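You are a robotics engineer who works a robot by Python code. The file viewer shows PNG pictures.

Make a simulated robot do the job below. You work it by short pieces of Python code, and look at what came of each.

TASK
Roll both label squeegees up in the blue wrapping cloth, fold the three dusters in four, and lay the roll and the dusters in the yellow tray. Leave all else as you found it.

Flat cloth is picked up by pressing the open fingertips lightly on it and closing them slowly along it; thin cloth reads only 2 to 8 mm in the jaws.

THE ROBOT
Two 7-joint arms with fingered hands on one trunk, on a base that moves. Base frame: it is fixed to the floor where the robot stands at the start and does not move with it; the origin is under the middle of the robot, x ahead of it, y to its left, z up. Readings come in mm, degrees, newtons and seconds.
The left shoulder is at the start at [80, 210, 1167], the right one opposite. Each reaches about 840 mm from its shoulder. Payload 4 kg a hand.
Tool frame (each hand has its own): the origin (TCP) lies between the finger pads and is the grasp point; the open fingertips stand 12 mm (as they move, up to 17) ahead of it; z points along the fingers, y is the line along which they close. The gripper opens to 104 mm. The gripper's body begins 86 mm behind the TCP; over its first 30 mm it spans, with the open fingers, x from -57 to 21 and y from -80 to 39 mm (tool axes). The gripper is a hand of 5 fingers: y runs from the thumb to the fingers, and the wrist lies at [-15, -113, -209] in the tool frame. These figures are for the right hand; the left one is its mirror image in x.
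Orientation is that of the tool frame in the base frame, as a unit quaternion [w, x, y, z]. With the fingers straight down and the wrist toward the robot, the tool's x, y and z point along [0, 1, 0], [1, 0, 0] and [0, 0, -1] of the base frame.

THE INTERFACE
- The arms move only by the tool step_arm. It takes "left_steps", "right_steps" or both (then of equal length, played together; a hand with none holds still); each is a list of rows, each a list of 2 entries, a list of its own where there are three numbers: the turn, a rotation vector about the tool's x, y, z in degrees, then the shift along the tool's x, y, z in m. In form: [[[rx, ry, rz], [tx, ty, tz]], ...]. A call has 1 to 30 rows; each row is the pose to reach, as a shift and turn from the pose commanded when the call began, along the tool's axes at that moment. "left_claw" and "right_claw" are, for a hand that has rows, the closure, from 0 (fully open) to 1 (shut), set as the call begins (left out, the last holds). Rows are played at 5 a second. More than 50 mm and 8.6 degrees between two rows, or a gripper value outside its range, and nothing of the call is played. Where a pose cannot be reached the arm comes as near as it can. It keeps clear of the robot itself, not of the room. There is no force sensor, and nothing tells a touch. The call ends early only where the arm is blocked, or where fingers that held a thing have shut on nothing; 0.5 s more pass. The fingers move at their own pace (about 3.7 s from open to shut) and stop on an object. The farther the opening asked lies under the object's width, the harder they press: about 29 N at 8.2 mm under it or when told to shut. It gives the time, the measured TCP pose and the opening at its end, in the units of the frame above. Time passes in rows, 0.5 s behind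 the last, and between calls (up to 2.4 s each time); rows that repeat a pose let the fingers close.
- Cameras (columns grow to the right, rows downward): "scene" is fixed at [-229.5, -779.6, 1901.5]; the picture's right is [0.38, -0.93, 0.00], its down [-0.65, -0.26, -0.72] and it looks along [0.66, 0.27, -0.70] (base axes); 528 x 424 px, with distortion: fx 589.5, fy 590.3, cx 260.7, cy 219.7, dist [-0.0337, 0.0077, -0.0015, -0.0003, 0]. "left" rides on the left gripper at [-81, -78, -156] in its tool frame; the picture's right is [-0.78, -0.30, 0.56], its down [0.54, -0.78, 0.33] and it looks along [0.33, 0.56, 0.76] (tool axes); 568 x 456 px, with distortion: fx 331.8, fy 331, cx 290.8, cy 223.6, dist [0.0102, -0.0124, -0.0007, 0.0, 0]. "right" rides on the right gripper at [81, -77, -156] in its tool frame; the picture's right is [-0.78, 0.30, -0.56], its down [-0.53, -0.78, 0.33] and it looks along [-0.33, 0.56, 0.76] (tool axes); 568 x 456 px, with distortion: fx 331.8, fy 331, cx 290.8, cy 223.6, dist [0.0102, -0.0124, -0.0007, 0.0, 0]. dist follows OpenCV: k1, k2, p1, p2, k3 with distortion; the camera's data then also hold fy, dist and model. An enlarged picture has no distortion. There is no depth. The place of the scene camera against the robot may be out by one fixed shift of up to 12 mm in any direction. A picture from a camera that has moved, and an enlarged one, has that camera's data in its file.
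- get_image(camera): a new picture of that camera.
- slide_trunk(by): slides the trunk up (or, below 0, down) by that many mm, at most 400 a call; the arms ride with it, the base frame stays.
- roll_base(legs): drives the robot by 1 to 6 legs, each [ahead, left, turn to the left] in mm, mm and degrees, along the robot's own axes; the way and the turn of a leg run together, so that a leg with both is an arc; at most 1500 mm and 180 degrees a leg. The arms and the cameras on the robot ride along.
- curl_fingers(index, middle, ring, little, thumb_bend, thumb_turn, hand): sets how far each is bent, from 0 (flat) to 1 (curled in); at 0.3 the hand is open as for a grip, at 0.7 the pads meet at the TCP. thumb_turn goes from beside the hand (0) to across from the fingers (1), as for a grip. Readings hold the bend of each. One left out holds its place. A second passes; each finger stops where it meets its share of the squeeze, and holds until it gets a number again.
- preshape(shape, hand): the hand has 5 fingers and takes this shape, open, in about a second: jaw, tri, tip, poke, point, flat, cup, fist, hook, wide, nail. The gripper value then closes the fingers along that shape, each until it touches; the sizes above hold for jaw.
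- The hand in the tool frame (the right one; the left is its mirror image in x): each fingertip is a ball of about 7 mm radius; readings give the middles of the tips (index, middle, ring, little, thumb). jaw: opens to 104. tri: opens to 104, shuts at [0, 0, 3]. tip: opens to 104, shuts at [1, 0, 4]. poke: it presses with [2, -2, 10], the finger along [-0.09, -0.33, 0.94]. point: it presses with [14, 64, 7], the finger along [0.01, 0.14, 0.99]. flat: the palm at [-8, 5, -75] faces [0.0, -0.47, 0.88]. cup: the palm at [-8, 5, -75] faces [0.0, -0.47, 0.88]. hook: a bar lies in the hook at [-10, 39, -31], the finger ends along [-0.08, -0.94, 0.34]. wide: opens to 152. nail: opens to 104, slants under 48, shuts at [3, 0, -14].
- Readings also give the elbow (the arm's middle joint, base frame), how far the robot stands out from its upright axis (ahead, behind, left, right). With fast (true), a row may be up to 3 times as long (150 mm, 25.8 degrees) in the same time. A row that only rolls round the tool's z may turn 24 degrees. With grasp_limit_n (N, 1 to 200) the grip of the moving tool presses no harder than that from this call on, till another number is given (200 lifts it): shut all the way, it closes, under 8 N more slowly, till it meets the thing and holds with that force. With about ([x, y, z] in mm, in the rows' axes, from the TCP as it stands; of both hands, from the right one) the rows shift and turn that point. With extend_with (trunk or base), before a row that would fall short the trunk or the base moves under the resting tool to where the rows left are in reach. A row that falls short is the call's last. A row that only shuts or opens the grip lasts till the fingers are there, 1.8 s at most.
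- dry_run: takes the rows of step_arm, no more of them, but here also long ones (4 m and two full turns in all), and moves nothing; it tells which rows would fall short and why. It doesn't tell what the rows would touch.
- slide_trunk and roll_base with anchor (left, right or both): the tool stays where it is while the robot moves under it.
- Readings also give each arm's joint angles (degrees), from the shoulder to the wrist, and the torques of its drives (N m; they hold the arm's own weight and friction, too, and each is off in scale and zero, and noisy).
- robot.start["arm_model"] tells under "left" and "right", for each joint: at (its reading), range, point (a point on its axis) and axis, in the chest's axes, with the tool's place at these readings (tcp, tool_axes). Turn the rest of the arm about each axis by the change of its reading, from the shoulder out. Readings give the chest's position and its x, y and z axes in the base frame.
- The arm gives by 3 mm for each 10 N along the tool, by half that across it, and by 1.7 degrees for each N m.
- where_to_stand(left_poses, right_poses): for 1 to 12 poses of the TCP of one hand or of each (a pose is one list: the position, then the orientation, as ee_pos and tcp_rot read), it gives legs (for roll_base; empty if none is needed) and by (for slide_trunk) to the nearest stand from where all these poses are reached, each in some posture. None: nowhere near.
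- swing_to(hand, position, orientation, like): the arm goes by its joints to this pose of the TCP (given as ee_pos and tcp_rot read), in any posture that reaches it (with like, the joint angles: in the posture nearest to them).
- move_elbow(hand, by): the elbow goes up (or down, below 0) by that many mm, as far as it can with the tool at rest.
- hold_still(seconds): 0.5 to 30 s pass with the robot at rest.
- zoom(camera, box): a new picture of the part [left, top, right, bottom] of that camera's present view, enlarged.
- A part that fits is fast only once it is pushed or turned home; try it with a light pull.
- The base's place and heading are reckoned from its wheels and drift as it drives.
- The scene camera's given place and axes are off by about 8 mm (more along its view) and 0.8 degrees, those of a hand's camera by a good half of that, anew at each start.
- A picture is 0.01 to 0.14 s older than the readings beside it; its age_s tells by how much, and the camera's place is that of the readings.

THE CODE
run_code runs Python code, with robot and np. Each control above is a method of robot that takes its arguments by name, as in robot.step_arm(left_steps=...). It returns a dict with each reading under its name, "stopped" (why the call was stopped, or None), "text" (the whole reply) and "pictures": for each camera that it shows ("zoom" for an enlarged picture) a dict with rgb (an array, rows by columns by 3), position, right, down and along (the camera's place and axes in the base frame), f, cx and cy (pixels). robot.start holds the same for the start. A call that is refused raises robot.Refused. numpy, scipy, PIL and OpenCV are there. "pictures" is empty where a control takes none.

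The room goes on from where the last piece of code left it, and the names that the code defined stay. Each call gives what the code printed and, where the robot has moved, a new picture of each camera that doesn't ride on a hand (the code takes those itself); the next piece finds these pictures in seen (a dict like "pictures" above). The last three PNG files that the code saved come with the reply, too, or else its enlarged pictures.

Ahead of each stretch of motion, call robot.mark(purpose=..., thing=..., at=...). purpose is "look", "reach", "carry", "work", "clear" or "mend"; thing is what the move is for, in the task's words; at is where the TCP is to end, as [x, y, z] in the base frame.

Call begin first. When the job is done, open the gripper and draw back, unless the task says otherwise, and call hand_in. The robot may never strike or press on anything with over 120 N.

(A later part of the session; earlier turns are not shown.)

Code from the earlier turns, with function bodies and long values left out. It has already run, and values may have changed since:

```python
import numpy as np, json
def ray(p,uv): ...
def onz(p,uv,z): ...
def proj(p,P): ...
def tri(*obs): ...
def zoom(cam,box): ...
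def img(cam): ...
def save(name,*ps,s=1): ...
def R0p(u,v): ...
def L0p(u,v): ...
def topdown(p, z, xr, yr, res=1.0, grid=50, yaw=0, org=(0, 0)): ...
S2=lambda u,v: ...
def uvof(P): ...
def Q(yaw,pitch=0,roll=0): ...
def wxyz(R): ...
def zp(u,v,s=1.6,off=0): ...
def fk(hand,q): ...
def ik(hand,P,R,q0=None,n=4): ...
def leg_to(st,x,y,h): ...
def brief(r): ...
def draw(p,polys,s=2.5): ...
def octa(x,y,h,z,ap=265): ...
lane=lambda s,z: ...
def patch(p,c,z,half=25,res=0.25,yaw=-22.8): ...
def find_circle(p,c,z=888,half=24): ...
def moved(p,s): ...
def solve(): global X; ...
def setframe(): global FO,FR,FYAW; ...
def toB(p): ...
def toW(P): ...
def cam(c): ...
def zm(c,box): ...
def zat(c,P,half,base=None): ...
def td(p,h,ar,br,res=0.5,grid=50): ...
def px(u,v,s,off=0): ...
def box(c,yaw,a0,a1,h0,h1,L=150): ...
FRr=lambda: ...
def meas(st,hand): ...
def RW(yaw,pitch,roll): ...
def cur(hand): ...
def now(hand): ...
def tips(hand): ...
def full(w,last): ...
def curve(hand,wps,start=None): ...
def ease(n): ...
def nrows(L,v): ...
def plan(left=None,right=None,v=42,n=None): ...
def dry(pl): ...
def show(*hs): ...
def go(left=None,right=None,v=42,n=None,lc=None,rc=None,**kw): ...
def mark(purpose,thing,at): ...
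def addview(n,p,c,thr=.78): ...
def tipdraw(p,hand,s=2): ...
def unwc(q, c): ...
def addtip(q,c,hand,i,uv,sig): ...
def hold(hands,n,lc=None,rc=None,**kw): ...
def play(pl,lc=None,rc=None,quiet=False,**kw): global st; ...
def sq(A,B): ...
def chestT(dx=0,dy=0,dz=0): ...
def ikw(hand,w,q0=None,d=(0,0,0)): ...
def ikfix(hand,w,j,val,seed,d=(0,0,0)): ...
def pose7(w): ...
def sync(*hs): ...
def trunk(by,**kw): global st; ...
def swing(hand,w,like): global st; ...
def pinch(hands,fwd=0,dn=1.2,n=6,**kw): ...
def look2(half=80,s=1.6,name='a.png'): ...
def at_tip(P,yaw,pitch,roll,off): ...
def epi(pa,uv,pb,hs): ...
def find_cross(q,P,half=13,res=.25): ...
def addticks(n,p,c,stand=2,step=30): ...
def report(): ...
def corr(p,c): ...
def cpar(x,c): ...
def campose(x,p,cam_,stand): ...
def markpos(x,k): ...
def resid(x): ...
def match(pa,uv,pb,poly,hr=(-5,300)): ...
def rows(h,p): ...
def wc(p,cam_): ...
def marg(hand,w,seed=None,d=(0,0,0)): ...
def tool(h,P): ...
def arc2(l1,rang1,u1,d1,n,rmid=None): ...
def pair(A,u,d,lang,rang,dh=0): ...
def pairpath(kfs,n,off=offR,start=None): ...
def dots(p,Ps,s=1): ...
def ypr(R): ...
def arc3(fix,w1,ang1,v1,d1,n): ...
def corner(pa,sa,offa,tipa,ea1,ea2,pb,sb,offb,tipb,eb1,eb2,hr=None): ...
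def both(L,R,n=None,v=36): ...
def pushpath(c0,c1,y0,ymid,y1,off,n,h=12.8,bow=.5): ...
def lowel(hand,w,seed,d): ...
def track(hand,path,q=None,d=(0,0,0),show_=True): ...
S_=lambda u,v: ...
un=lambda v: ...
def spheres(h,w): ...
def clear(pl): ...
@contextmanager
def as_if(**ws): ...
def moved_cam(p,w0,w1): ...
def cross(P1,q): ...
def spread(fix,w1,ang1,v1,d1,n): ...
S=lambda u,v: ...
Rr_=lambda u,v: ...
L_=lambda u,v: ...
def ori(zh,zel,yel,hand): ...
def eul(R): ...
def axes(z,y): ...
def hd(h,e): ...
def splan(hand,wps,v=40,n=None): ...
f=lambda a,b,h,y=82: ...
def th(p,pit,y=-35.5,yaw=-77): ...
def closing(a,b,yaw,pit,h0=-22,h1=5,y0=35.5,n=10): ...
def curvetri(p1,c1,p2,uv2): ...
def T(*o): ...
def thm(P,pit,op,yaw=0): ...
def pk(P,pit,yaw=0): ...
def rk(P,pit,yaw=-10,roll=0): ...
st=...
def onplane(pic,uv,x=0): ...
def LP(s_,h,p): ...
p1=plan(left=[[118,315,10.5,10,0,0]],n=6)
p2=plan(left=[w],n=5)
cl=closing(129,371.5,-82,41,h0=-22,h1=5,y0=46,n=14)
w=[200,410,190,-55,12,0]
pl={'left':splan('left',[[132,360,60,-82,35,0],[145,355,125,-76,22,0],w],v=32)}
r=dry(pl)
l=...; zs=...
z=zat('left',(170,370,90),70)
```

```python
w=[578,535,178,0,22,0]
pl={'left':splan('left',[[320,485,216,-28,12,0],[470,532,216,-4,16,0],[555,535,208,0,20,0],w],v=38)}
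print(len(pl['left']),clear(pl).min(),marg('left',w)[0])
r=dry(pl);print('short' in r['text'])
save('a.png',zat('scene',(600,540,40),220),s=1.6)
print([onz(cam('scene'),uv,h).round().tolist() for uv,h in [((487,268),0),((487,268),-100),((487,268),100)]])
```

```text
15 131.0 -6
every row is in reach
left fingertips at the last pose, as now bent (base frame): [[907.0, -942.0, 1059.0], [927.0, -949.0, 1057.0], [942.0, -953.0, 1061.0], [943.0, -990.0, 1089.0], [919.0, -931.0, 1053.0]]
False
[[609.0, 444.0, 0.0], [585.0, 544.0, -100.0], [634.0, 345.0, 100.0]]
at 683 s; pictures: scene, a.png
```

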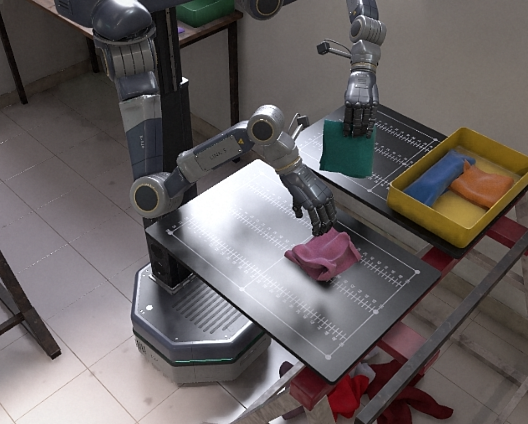

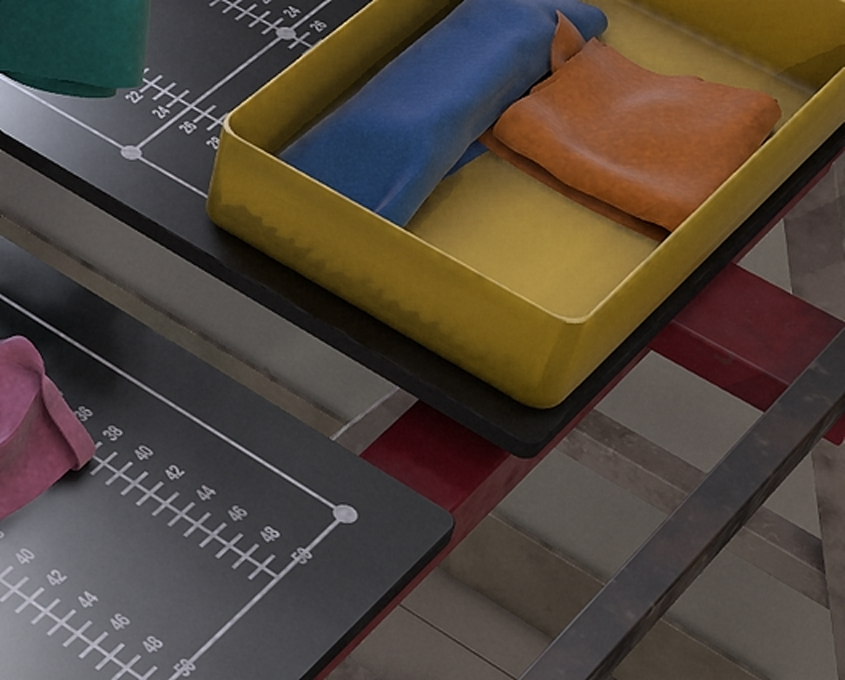

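```python
z=zat('scene',(600,540,40),220)
print([onz(z,px(700,480,1.6),h).round().tolist() for h in (-50,0,50,100,150)])
lay=[[545,535,158,0,26,0],[490,534,120,0,28,0],[450,534,76,0,25,0],[429,534,46,0,22,0],[422,534,34,0,20,0]]
full={'left':splan('left',[[320,485,216,-28,12,0],[470,532,216,-4,16,0],[555,535,208,0,20,0],w]+lay,n=28)}
r=dry(full)
q,E=track('left',pl['left']);print(st['left_joint angles'])
print(marg('left',w,seed=q),marg('left',w,seed=[21,72,-73,30,56,-24,12]))
```

```text
[[607.0, 522.0, -50.0], [618.0, 471.0, 0.0], [630.0, 420.0, 50.0], [642.0, 369.0, 100.0], [654.0, 318.0, 150.0]]
every row is in reach
left fingertips at the last pose, as now bent (base frame): [[964.0, -797.0, 914.0], [983.0, -804.0, 913.0], [998.0, -808.0, 916.0], [999.0, -846.0, 943.0], [976.0, -786.0, 909.0]]
left lowest elbow [119. 565. 443.] last [119. 565. 443.] [  13.   95. -147.   29.  -28.   12.  172.]
[66.5, 101.9, -105.0, 113.4, -60.3, 25.5, 148.4]
(-6, array([  13.,   95., -147.,   29.,  -28.,   12.,  172.]), array([119., 565., 443.])) (29, array([ 19.,  76., -65.,  31.,  53., -32.,  10.]), array([ 97., 595., 319.]))
at 683 s; pictures: scene, 1948_zoom.png
```

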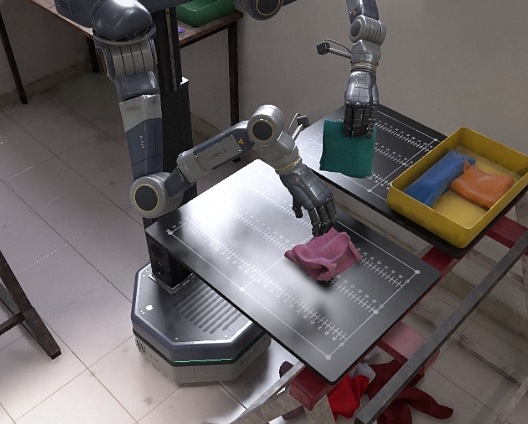

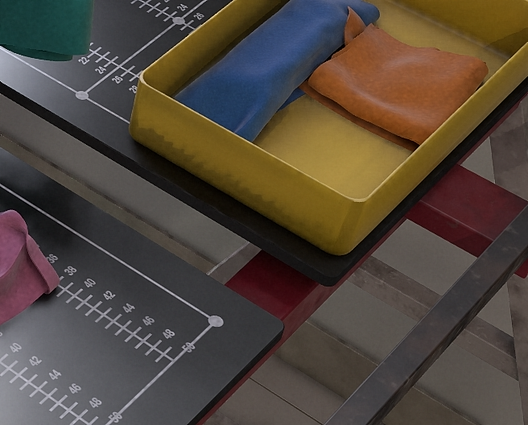

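```python
play(pl)
print(st['left_joint angles'])
zs=zat('scene',(560,535,100),130);l=cam('left')
save('a.png',l,zs,s=1.6)
```

```text
t=688.8 left now [578.4 535.6 177.8   0.   22.2   0.1] err [ 0.4  0.6 -0.2] open 0.0
[8.2, 66.8, -10.2, 32.6, -162.5, 40.0, 170.6]
at 690 s; pictures: scene, a.png
```

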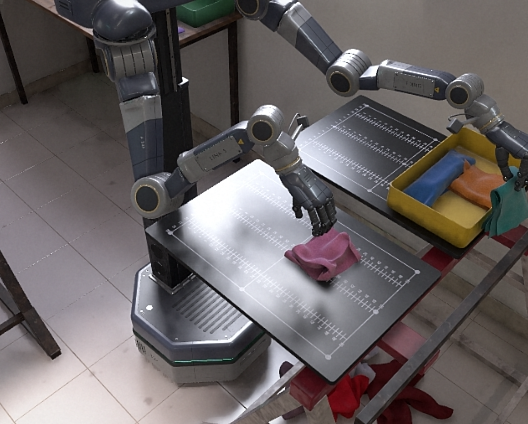

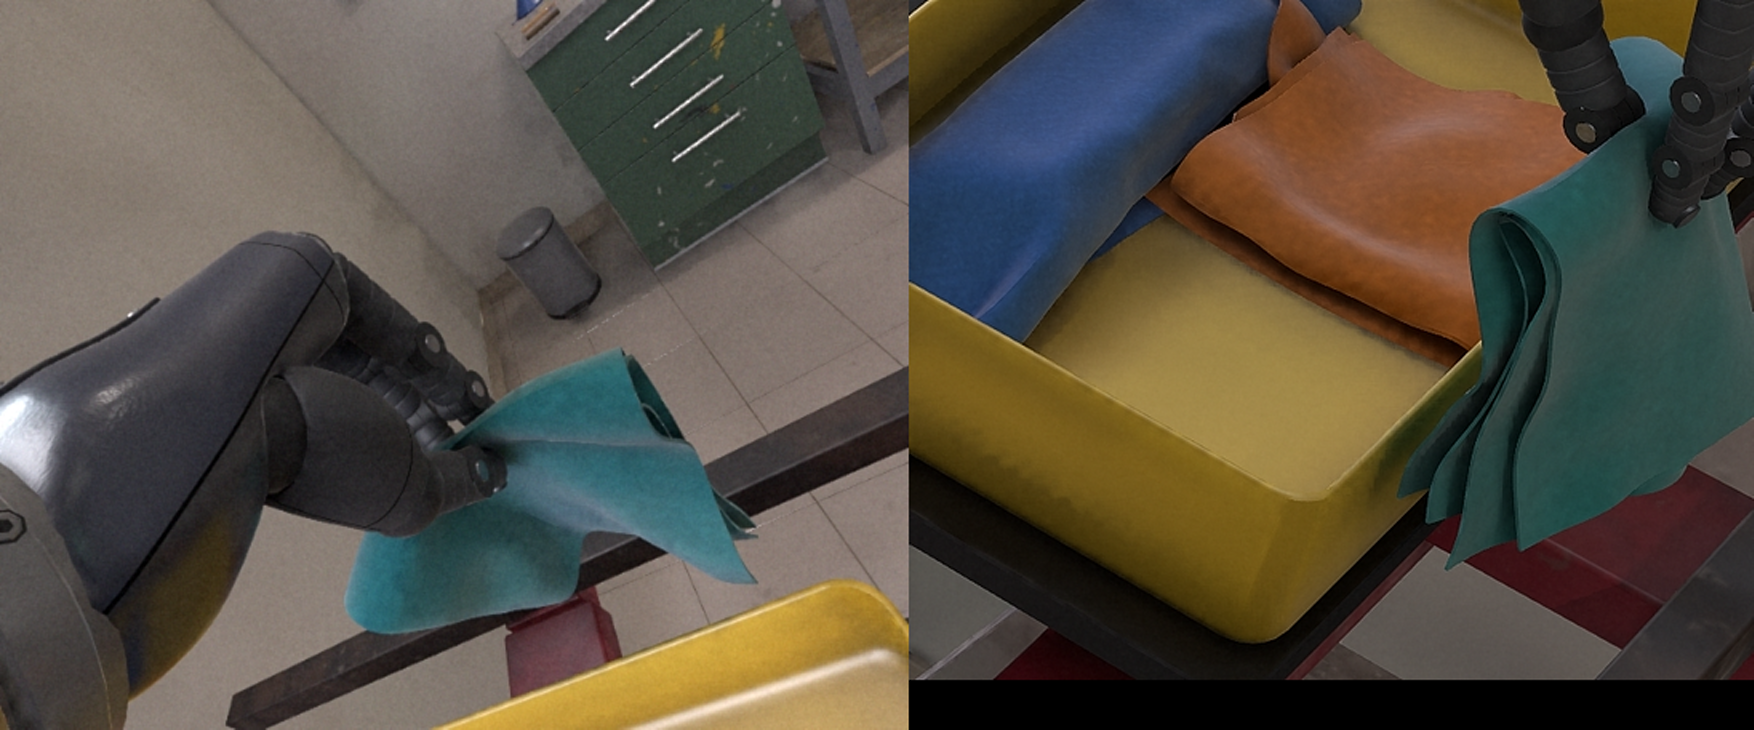

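```python
print(toW(np.array(st['left_elbow'])).round())
pl={'left':splan('left',lay,n=18)}
r=dry(pl);q,E=track('left',pl['left']);print(E[::3].round())
print('c4',T((l,px(755,582,1.6)),(zs,px(1398,495,1.6,909))))
print('c2',T((l,px(757,537,1.6)),(zs,px(1450,568,1.6,909))))
```

```text
[ 98. 522. 265.]
every row is in reach
left fingertips at the last pose, as now bent (base frame): [[964.0, -797.0, 914.0], [984.0, -804.0, 913.0], [999.0, -807.0, 916.0], [999.0, -846.0, 943.0], [976.0, -786.0, 909.0]]
left lowest elbow [-49. 524. 128.] last [-49. 524. 128.] [  21.   28.  -19.   72. -164.   42.  172.]
[[ 98. 523. 259.]
 [ 65. 526. 211.]
 [ 29. 526. 175.]
 [ -3. 523. 151.]
 [-28. 520. 136.]
 [-46. 519. 128.]]
c4 (array([551., 486.,  61.]), [0.2, 0.2], array([-50., -70.,  98.]))
c2 (array([575., 479.,  49.]), [1.3, 1.3], array([-57., -52., 117.]))
at 690 s; pictures: scene
```

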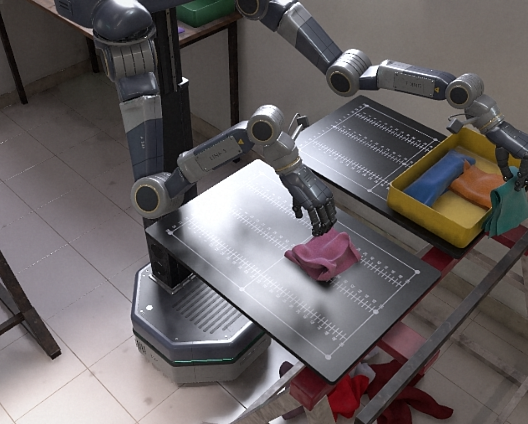

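```python
lay1=[[568,535,160,0,24,0],[535,535,142,0,26,0],[490,534,112,0,28,0],[452,534,76,0,25,0]]
pl={'left':splan('left',lay1,n=13)}
r=dry(pl);print('short' in r['text'])
if 'short' not in r['text']:
    play(pl);print(st['left_joint angles'],toW(np.array(st['left_elbow'])).round())
    zs=zat('scene',(490,535,60),120);l=cam('left')
    save('a.png',l,zs,s=1.6)
```

```text
every row is in reach
left fingertips at the last pose, as now bent (base frame): [[953.0, -825.0, 957.0], [972.0, -832.0, 955.0], [988.0, -835.0, 958.0], [989.0, -871.0, 988.0], [964.0, -814.0, 950.0]]
False
t=692.6 left now [451.6 534.2  75.7  -0.1  25.   -0.1] err [-0.4  0.2 -0.3] open 0.0
[15.2, 32.0, -11.5, 70.7, -163.3, 40.7, 168.5] [-30. 514. 136.]
at 693 s; pictures: scene, a.png
```

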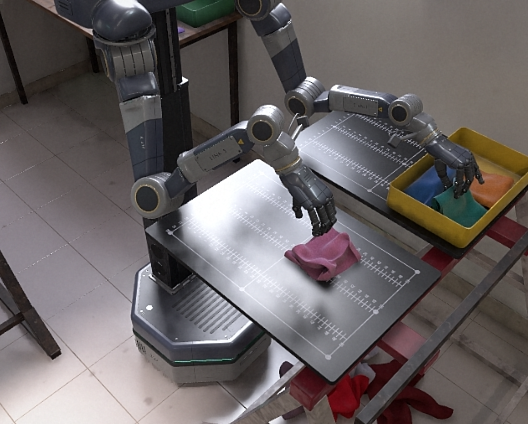

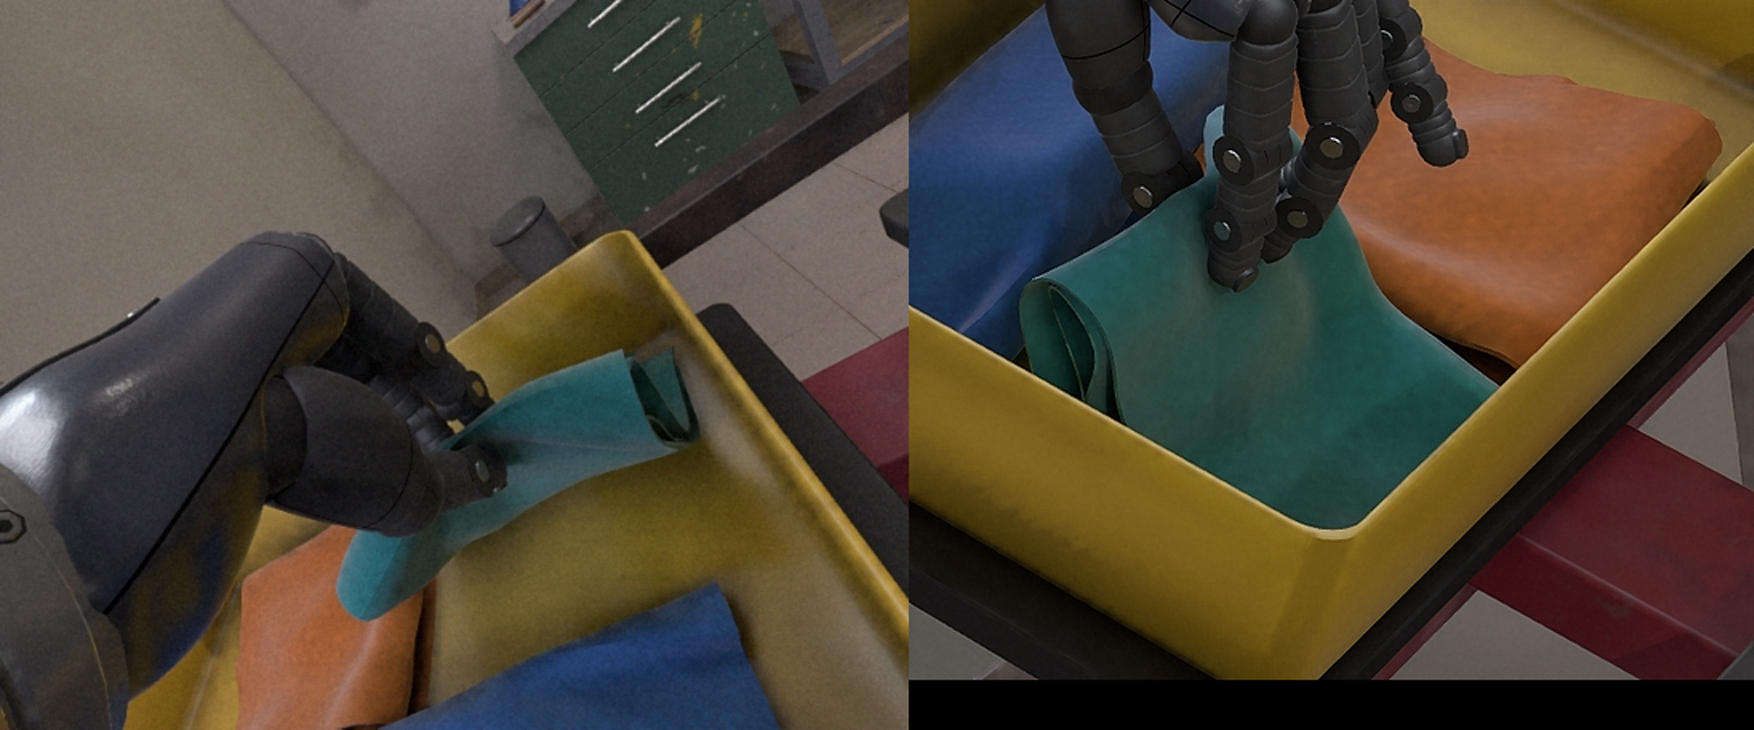

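```python
lay2=[[433,534,50,0,25,0],[421,534,36,0,25,0]]
pl={'left':splan('left',lay2,n=7)}
r=dry(pl);print('short' in r['text'])
if 'short' not in r['text']:
    play(pl);print(st['left_joint angles'],toW(np.array(st['left_elbow'])).round())
    zs=zat('scene',(460,535,40),110);zl=zat('left',(440,535,20),120)
    save('a.png',zl,zs,s=1.6)
```

```text
every row is in reach
left fingertips at the last pose, as now bent (base frame): [[964.0, -797.0, 916.0], [984.0, -804.0, 915.0], [999.0, -806.0, 918.0], [1001.0, -843.0, 948.0], [976.0, -786.0, 910.0]]
False
t=694.3 left now [420.6 534.4  36.1  -0.1  25.1  -0.2] err [-0.4  0.4  0.1] open 0.0
[16.7, 24.5, -11.3, 73.5, -161.3, 36.5, 164.5] [-65. 504. 119.]
at 694 s; pictures: scene, a.png
```

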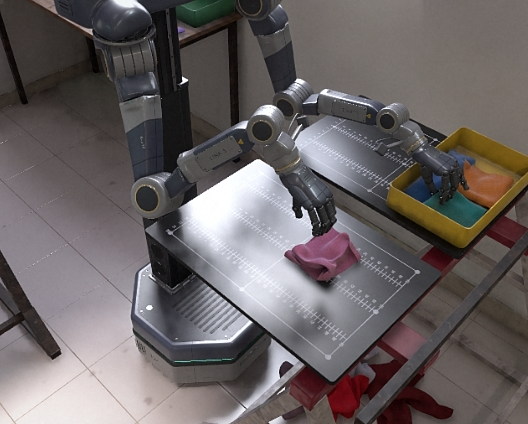

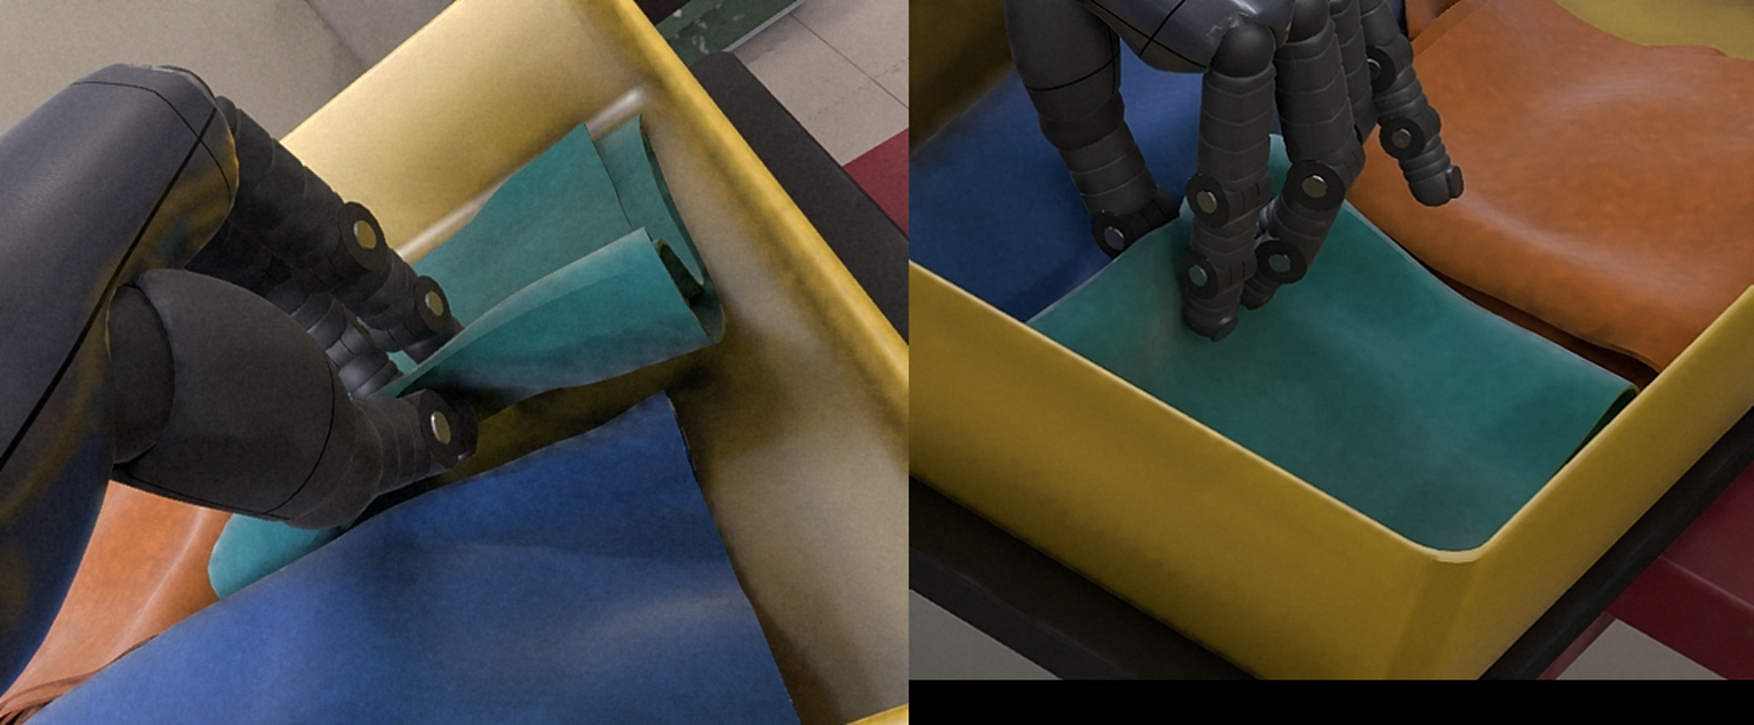

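```python
w0=[429,534,41,0,25,0];w1=[385,545,140,-8,20,0]
p1=plan(left=[w0],n=4)
mark('clear','teal duster',w1)
play(p1,lc=.76,quiet=True)
p2=plan(left=[[422,534,62,0,25,0],[408,537,100,-2,23,0],w1],n=8)
r=dry(p2);print('short' in r['text'])
if 'short' not in r['text']:
    play(p2);print(st['left_joint angles'],toW(np.array(st['left_elbow'])).round())
    zl=zat('left',(460,540,15),140);zs=zat('scene',(450,570,20),140)
    save('a.png',zl,zs,s=1.6)
```

```text
Traceback (most recent call last):
  File "code400", line 2, in <module>
    p1=plan(left=[w0],n=4)
  File "code15", line 35, in plan
    C={h:curve(h,w) for h,w in(('left',left),('right',right)) if w is not None}
         ~~~~~^^^^^
  File "code15", line 20, in curve
    for w in wps: P.append(full(w,P[-1]))
                           ~~~~^^^^^^^^^
TypeError: 'dict' object is not callable
at 694 s; pictures: none, as the robot has not moved
```

```python
def full(w,last):
    w=list(w);return np.array(w+list(last[len(w):]),float)
w0=[429,534,41,0,25,0];w1=[385,545,140,-8,20,0]
p1=plan(left=[w0],n=4)
pall=plan(left=[w0,[422,534,62,0,25,0],[408,537,100,-2,23,0],w1],n=12)
r=dry(pall);print('short' in r['text'])
if 'short' not in r['text']:
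    mark('clear','teal duster',w1)
    play(p1,lc=.76,quiet=True)
    play(plan(left=[[422,534,62,0,25,0],[408,537,100,-2,23,0],w1],n=8));print(st['left_joint angles'],toW(np.array(st['left_elbow'])).round())
    zl=zat('left',(460,540,15),140);zs=zat('scene',(450,570,20),140)
    save('a.png',zl,zs,s=1.6)
```

```text
every row is in reach
left fingertips at the last pose, as now bent (base frame): [[988.0, -765.0, 1020.0], [1006.0, -775.0, 1019.0], [1021.0, -780.0, 1022.0], [1016.0, -818.0, 1049.0], [1001.0, -756.0, 1015.0]]
False
t=697.5 left now [384.5 545.2 139.8  -7.9  20.1   0.4] err [-0.5  0.2 -0.2] open 25.8
[22.8, 31.5, -11.6, 88.5, -154.1, 65.0, 159.8] [-39. 530. 135.]
at 698 s; pictures: scene, a.png
```

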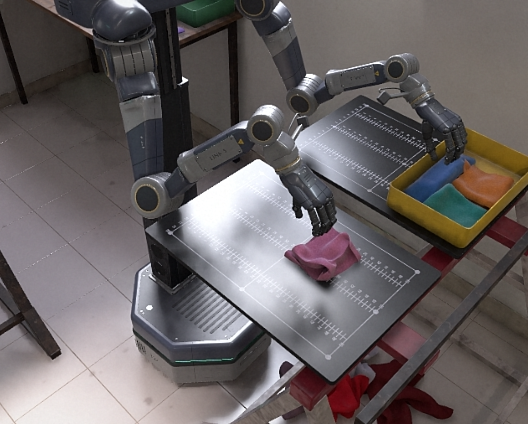

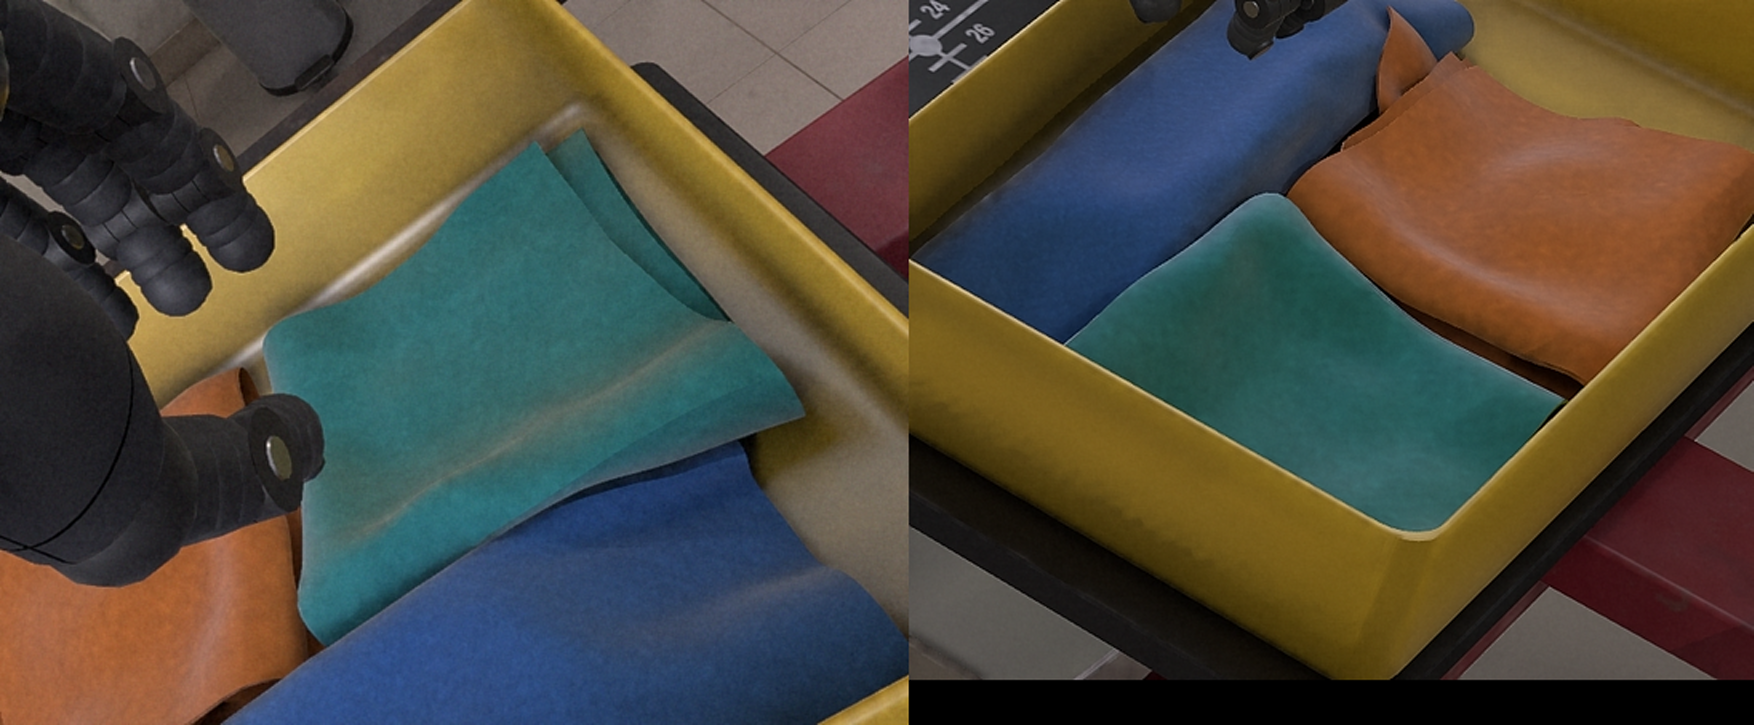

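```python
wl=[215,515,160,-75,28,0];wr=[309,207,10.3,2,0,0]
pl=plan(left=[[300,535,165,-40,24,0],wl],right=[[308,200,70,3,0,0],wr],n=14)
r=dry(pl);print('short' in r['text'],clear(pl).min())
q,E=track('left',pl['left'])
Y=-46
pk_=plan(left=[[300,535,165,-40,24,0],wl,[228,440,115,-78,30,0],th((232,410,10),30,Y,-80),th((236,372,-25),41,Y,-80),th((236,372,5),41,-8,-80),[250,360,125,-72,22,0],[300,420,200,-50,12,0],[470,600,216,-4,16,0],[578,640,178,0,22,0],[452,640,80,0,25,0],[421,640,50,0,25,0]],n=30)
r=dry(pk_)
q,E=track('left',pk_['left'])
```

```text
every row is in reach
left fingertips at the last pose, as now bent (base frame): [[1013.0, -588.0, 1048.0], [1011.0, -605.0, 1048.0], [1010.0, -622.0, 1051.0], [1013.0, -638.0, 1063.0], [1048.0, -599.0, 1030.0]]
right fingertips at the last pose, as now bent (base frame): [[706.0, -600.0, 889.0], [689.0, -595.0, 889.0], [674.0, -591.0, 893.0], [660.0, -587.0, 905.0], [720.0, -542.0, 890.0]]
False 169.0
left lowest elbow [-45. 539. 133.] last [-53. 584. 146.] [ 42.  36. -15.  80. -99. 113. 108.]
every row is in reach
left fingertips at the last pose, as now bent (base frame): [[1059.0, -851.0, 938.0], [1075.0, -857.0, 938.0], [1091.0, -862.0, 941.0], [1106.0, -864.0, 953.0], [1078.0, -818.0, 921.0]]
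left lowest elbow [-84. 563. 127.] last [-56. 576. 141.] [  39.   34.  -28.   66. -140.   38.  152.]
at 698 s; pictures: scene
```

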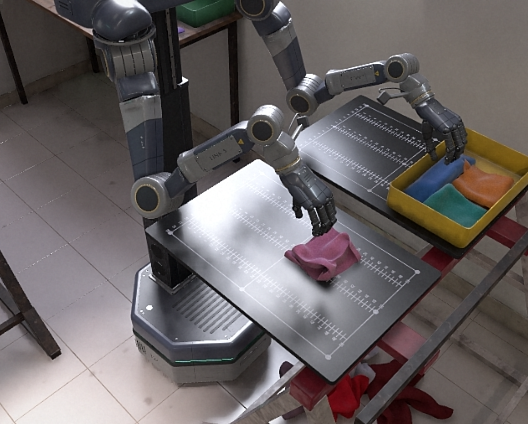

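```python
mark('reach','pink duster',wr);play(pl,lc=.2)
print(st['left_joint angles'],toW(np.array(st['left_elbow'])).round(),tips('right').round())
zl=zat('left',(320,230,15),90);zs=zat('scene',(320,205,20),110);zr=zat('right',(320,205,15),110)
save('a.png',zl,zs,s=1.6);save('b.png',zr,s=1.6)
```

```text
t=700.9 left now [214.  515.8 159.4 -75.2  27.9   0.3] err [-1.   0.8 -0.6] open 84.5
t=700.9 right now [309.  207.2  13.1   1.8   0.1   0.2] err [0.  0.2 2.8] open 46.6
[45.9, 36.6, -20.1, 80.5, -95.9, 110.7, 108.2] [-62. 593. 148.] [[339. 214.   8.]
 [340. 198.   9.]
 [341. 181.  13.]
 [343. 166.  25.]
 [278. 205.  11.]]
at 701 s; pictures: scene, a.png, b.png
```

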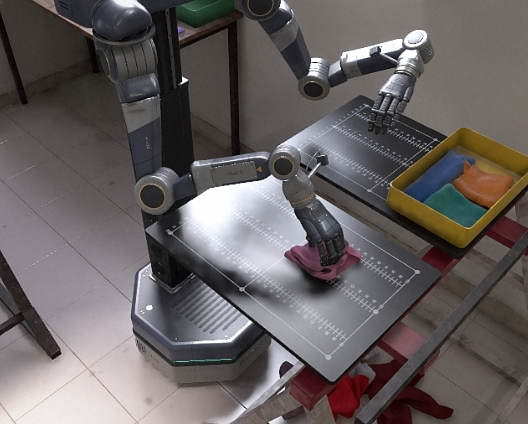

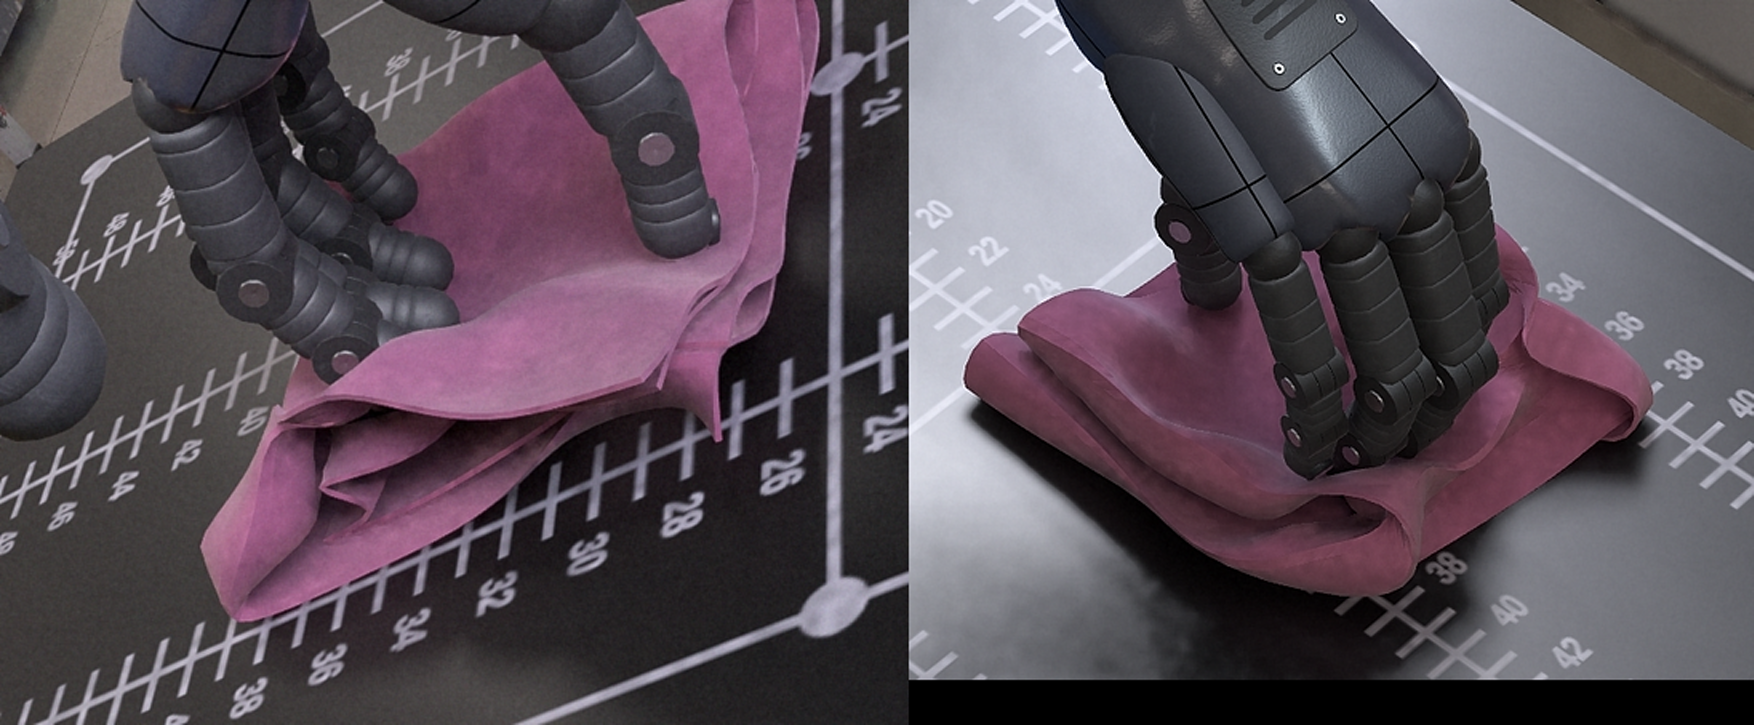

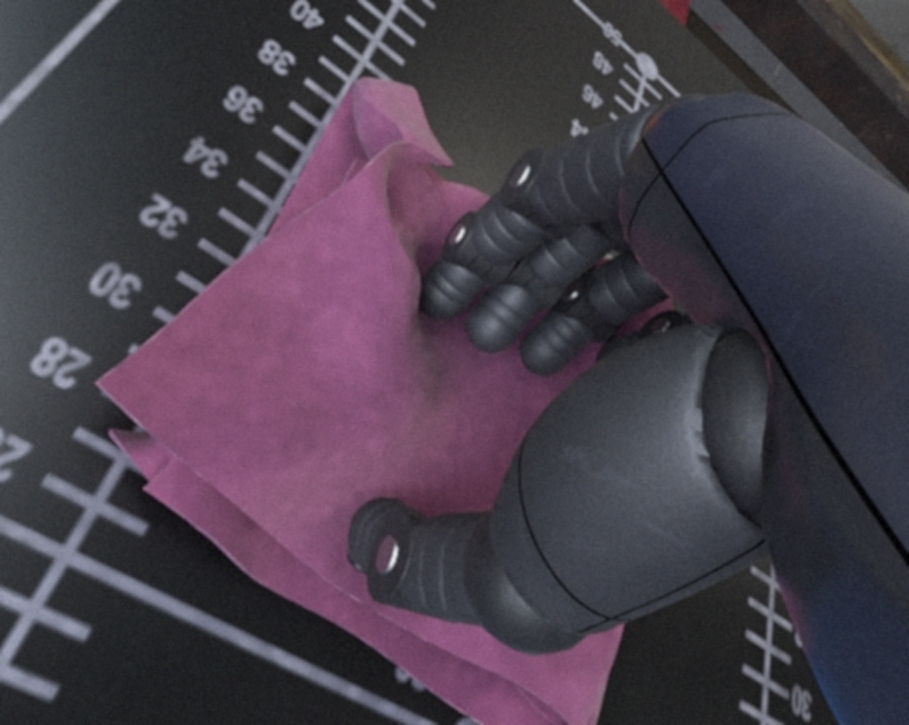

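```python
for end in ([200,300,10.8,150,0,0],[170,310,10.8,170,0,0],[150,315,10.8,185,0,0],[120,315,10.8,185,0,0]):
    tw=[[280,225,10.8,40,0,0],[230,250,10.8,90,0,0],[(230+end[0])/2,280,10.8,130,0,0],end]
    p_=plan(right=tw,n=30)
    print(end,marg('right',end,seed=[11,66,-88,54,106,-66,-79]));r=dry(p_);print(clear(p_).min())
print('low loop',T((zl,px(812,0,1.6)),(zs,px(965,380,1.6,909)))[:2] if False else '',[onz(zs,px(*uv,1.6,909),h).round().tolist() for uv,h in [((965,382),3),((1110,485),3),((1250,570),8),((1380,595),15),((1020,330),18),((1130,425),15),((1260,505),18),((1650,400),12)]])
```

```text
[200, 300, 10.8, 150, 0, 0] (34, array([   6.,   71.,  -96.,   52.,  115.,  -81., -106.]), array([144.,  16., 303.]))
every row is in reach
right fingertips at the last pose, as now bent (base frame): [[856.0, -480.0, 889.0], [867.0, -494.0, 889.0], [878.0, -506.0, 893.0], [888.0, -517.0, 905.0], [812.0, -523.0, 890.0]]
157.0
[170, 310, 10.8, 170, 0, 0] (28, array([  -2.,   73., -101.,   50.,  117.,  -87., -119.]), array([150.,  54., 316.]))
every row is in reach
right fingertips at the last pose, as now bent (base frame): [[867.0, -451.0, 889.0], [882.0, -460.0, 889.0], [896.0, -467.0, 893.0], [909.0, -474.0, 905.0], [841.0, -506.0, 890.0]]
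129.0
[150, 315, 10.8, 185, 0, 0] (25, array([  -7.,   75., -105.,   50.,  119.,  -90., -128.]), array([152.,  82., 329.]))
every row is in reach
right fingertips at the last pose, as now bent (base frame): [[872.0, -432.0, 889.0], [888.0, -437.0, 889.0], [904.0, -441.0, 893.0], [918.0, -444.0, 905.0], [860.0, -492.0, 890.0]]
94.0
[120, 315, 10.8, 185, 0, 0] (26, array([  -4.,   73., -103.,   58.,  115.,  -89., -122.]), array([150.,  68., 318.]))
every row is in reach
right fingertips at the last pose, as now bent (base frame): [[883.0, -404.0, 889.0], [899.0, -409.0, 889.0], [915.0, -413.0, 893.0], [929.0, -416.0, 905.0], [871.0, -465.0, 890.0]]
91.0
low loop  [[251.0, 139.0, 3.0], [302.0, 139.0, 3.0], [349.0, 139.0, 8.0], [381.0, 151.0, 15.0], [257.0, 152.0, 18.0], [298.0, 149.0, 15.0], [342.0, 150.0, 18.0], [387.0, 254.0, 12.0]]
at 701 s; pictures: scene
```

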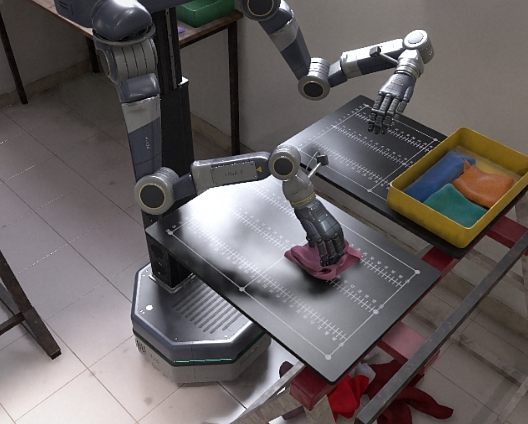

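```python
print(cur('right'),cur('left'))
s=cam('scene'); r=cam('right'); l=cam('left')
save('a.png',s,s=2)
save('b.png',r,l,s=1.6)
```

```text
[309.  207.   10.3   2.   -0.    0. ] [215. 515. 160. -75.  28.   0.]
at 701 s; pictures: a.png, b.png
```

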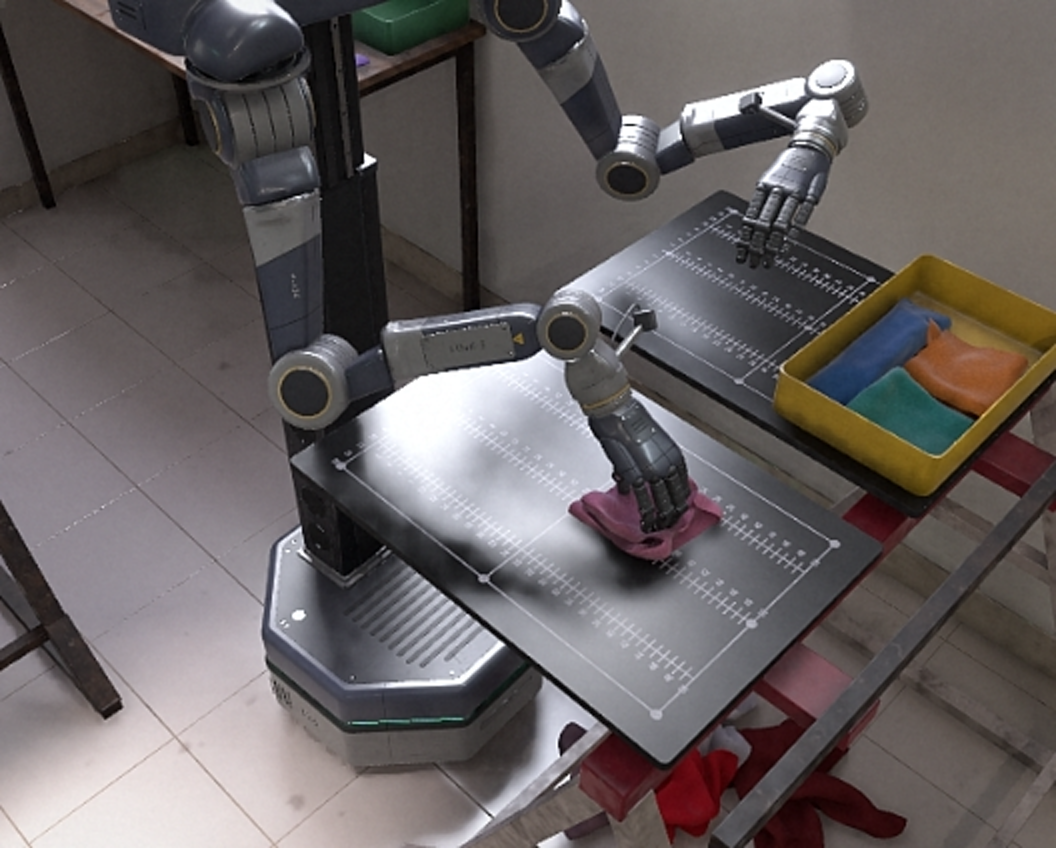

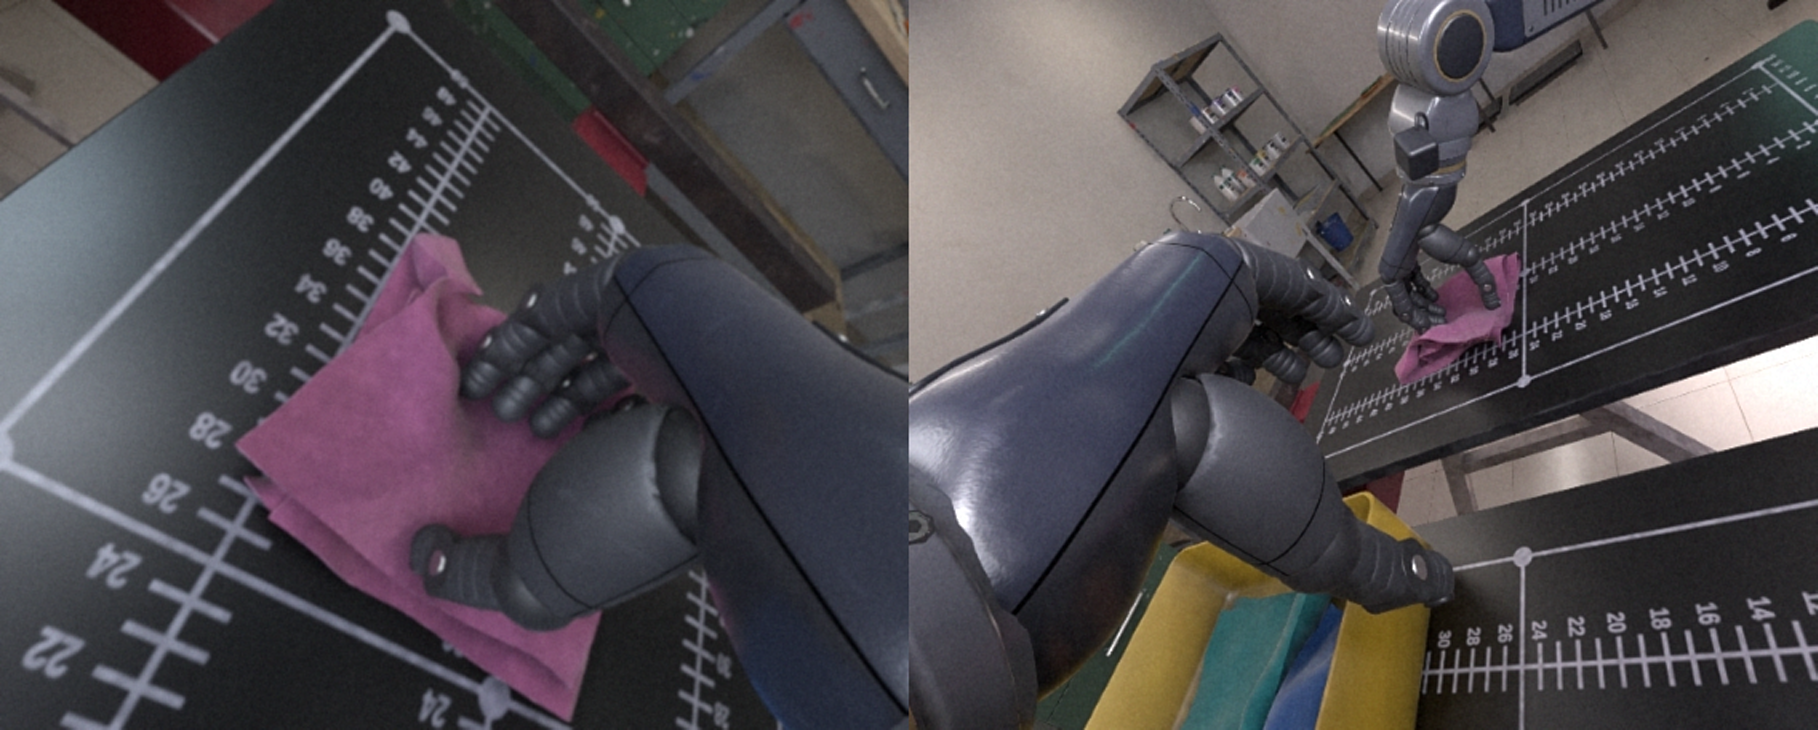

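```python
print(tips('right').round(0))
W=[[280,225,10.8,40,0,0],[230,250,10.8,90,0,0],[190,280,10.8,130,0,0],[150,315,10.8,185,0,0]]
pl=plan(right=W,n=30)
r=dry(pl);print(r['text'][:600]);print(clear(pl))
print(pl['right'].round(0)[::3])
z1=zat('scene',[315,205,5],110);z2=zat('left',[315,205,5],110)
save('a.png',z1,z2,s=1.6)
```

```text
[[339. 214.   8.]
 [340. 198.   9.]
 [341. 181.  13.]
 [343. 166.  25.]
 [278. 205.  11.]]
every row is in reach
right fingertips at the last pose, as now bent (base frame): [[872.0, -432.0, 889.0], [888.0, -437.0, 889.0], [904.0, -441.0, 893.0], [918.0, -444.0, 905.0], [860.0, -492.0, 890.0]]
every row is in reach
right fingertips at the last pose, as now bent (base frame): [[872.0, -432.0, 889.0], [888.0, -437.0, 889.0], [904.0, -441.0, 893.0], [918.0, -444.0, 905.0], [860.0, -492.0, 890.0]]
[171. 175. 182. 192. 202. 213. 224. 235. 242. 235. 229. 223. 217. 211.
 206. 200. 195. 190. 186. 183. 180. 174. 168. 162. 150. 138. 124. 109.
  99.  94.]
[[308. 208.  10.   4.   0.   0.]
 [296. 215.  11.  20.   0.   0.]
 [280. 225.  11.  40.   0.   0.]
 [261. 234.  11.  60.   0.   0.]
 [240. 244.  11.  80.   0.   0.]
 [220. 257.  11. 100.   0.   0.]
 [199. 273.  11. 120.   0.   0.]
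 [182. 287.  11. 140.   0.   0.]
 [166. 300.  11. 160.   0.   0.]
 [153. 312.  11. 179.   0.   0.]]
at 701 s; pictures: scene, a.png
```

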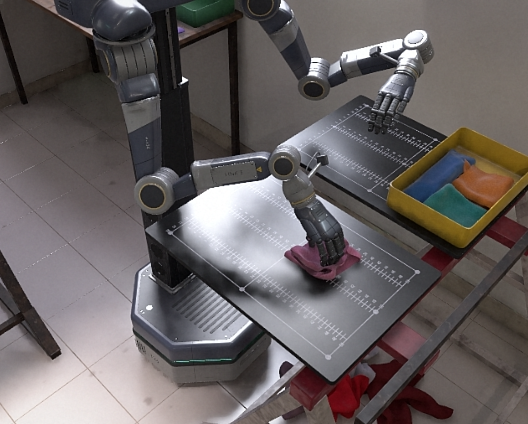

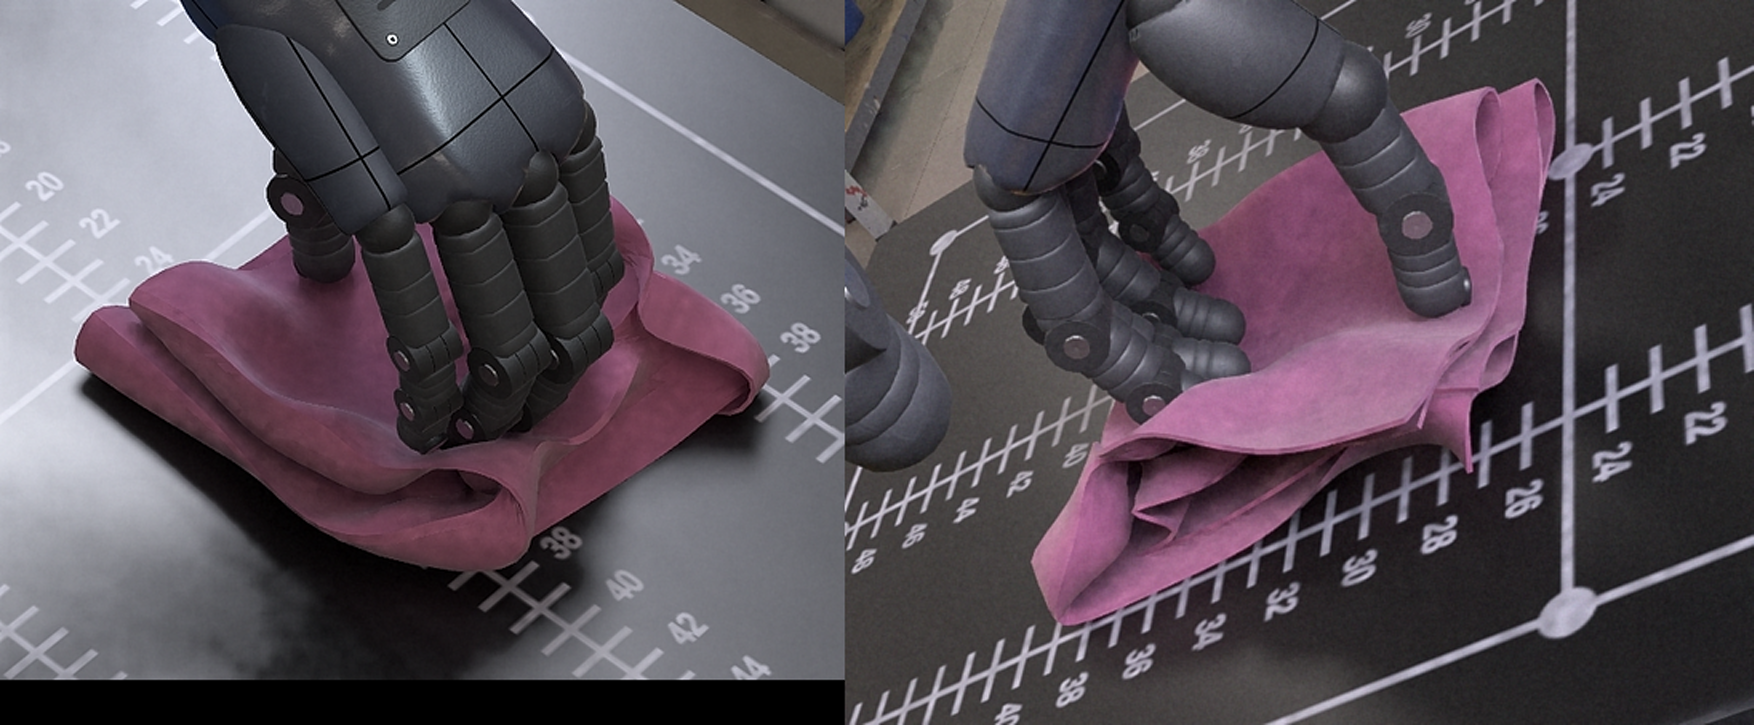

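```python
mark('work','pink duster: slide it to the platen edge, closed side outward',W[-1])
play(pl)
print(tips('right').round(0))
z1=zat('scene',[150,320,5],120);z2=zat('left',[150,330,5],120)
save('a.png',z1,z2,s=1.6)
r=cam('right');l=cam('left');save('b.png',r,l,s=1.6)
```

```text
t=707.5 right now [ 150.9  314.3   12.5 -175.5   -0.2    0.1] err [ 0.9 -0.7  1.7] open 47.4
[[122. 306.   9.]
 [120. 322.   8.]
 [118. 339.  12.]
 [115. 354.  25.]
 [180. 317.  10.]]
at 708 s; pictures: scene, a.png, b.png
```

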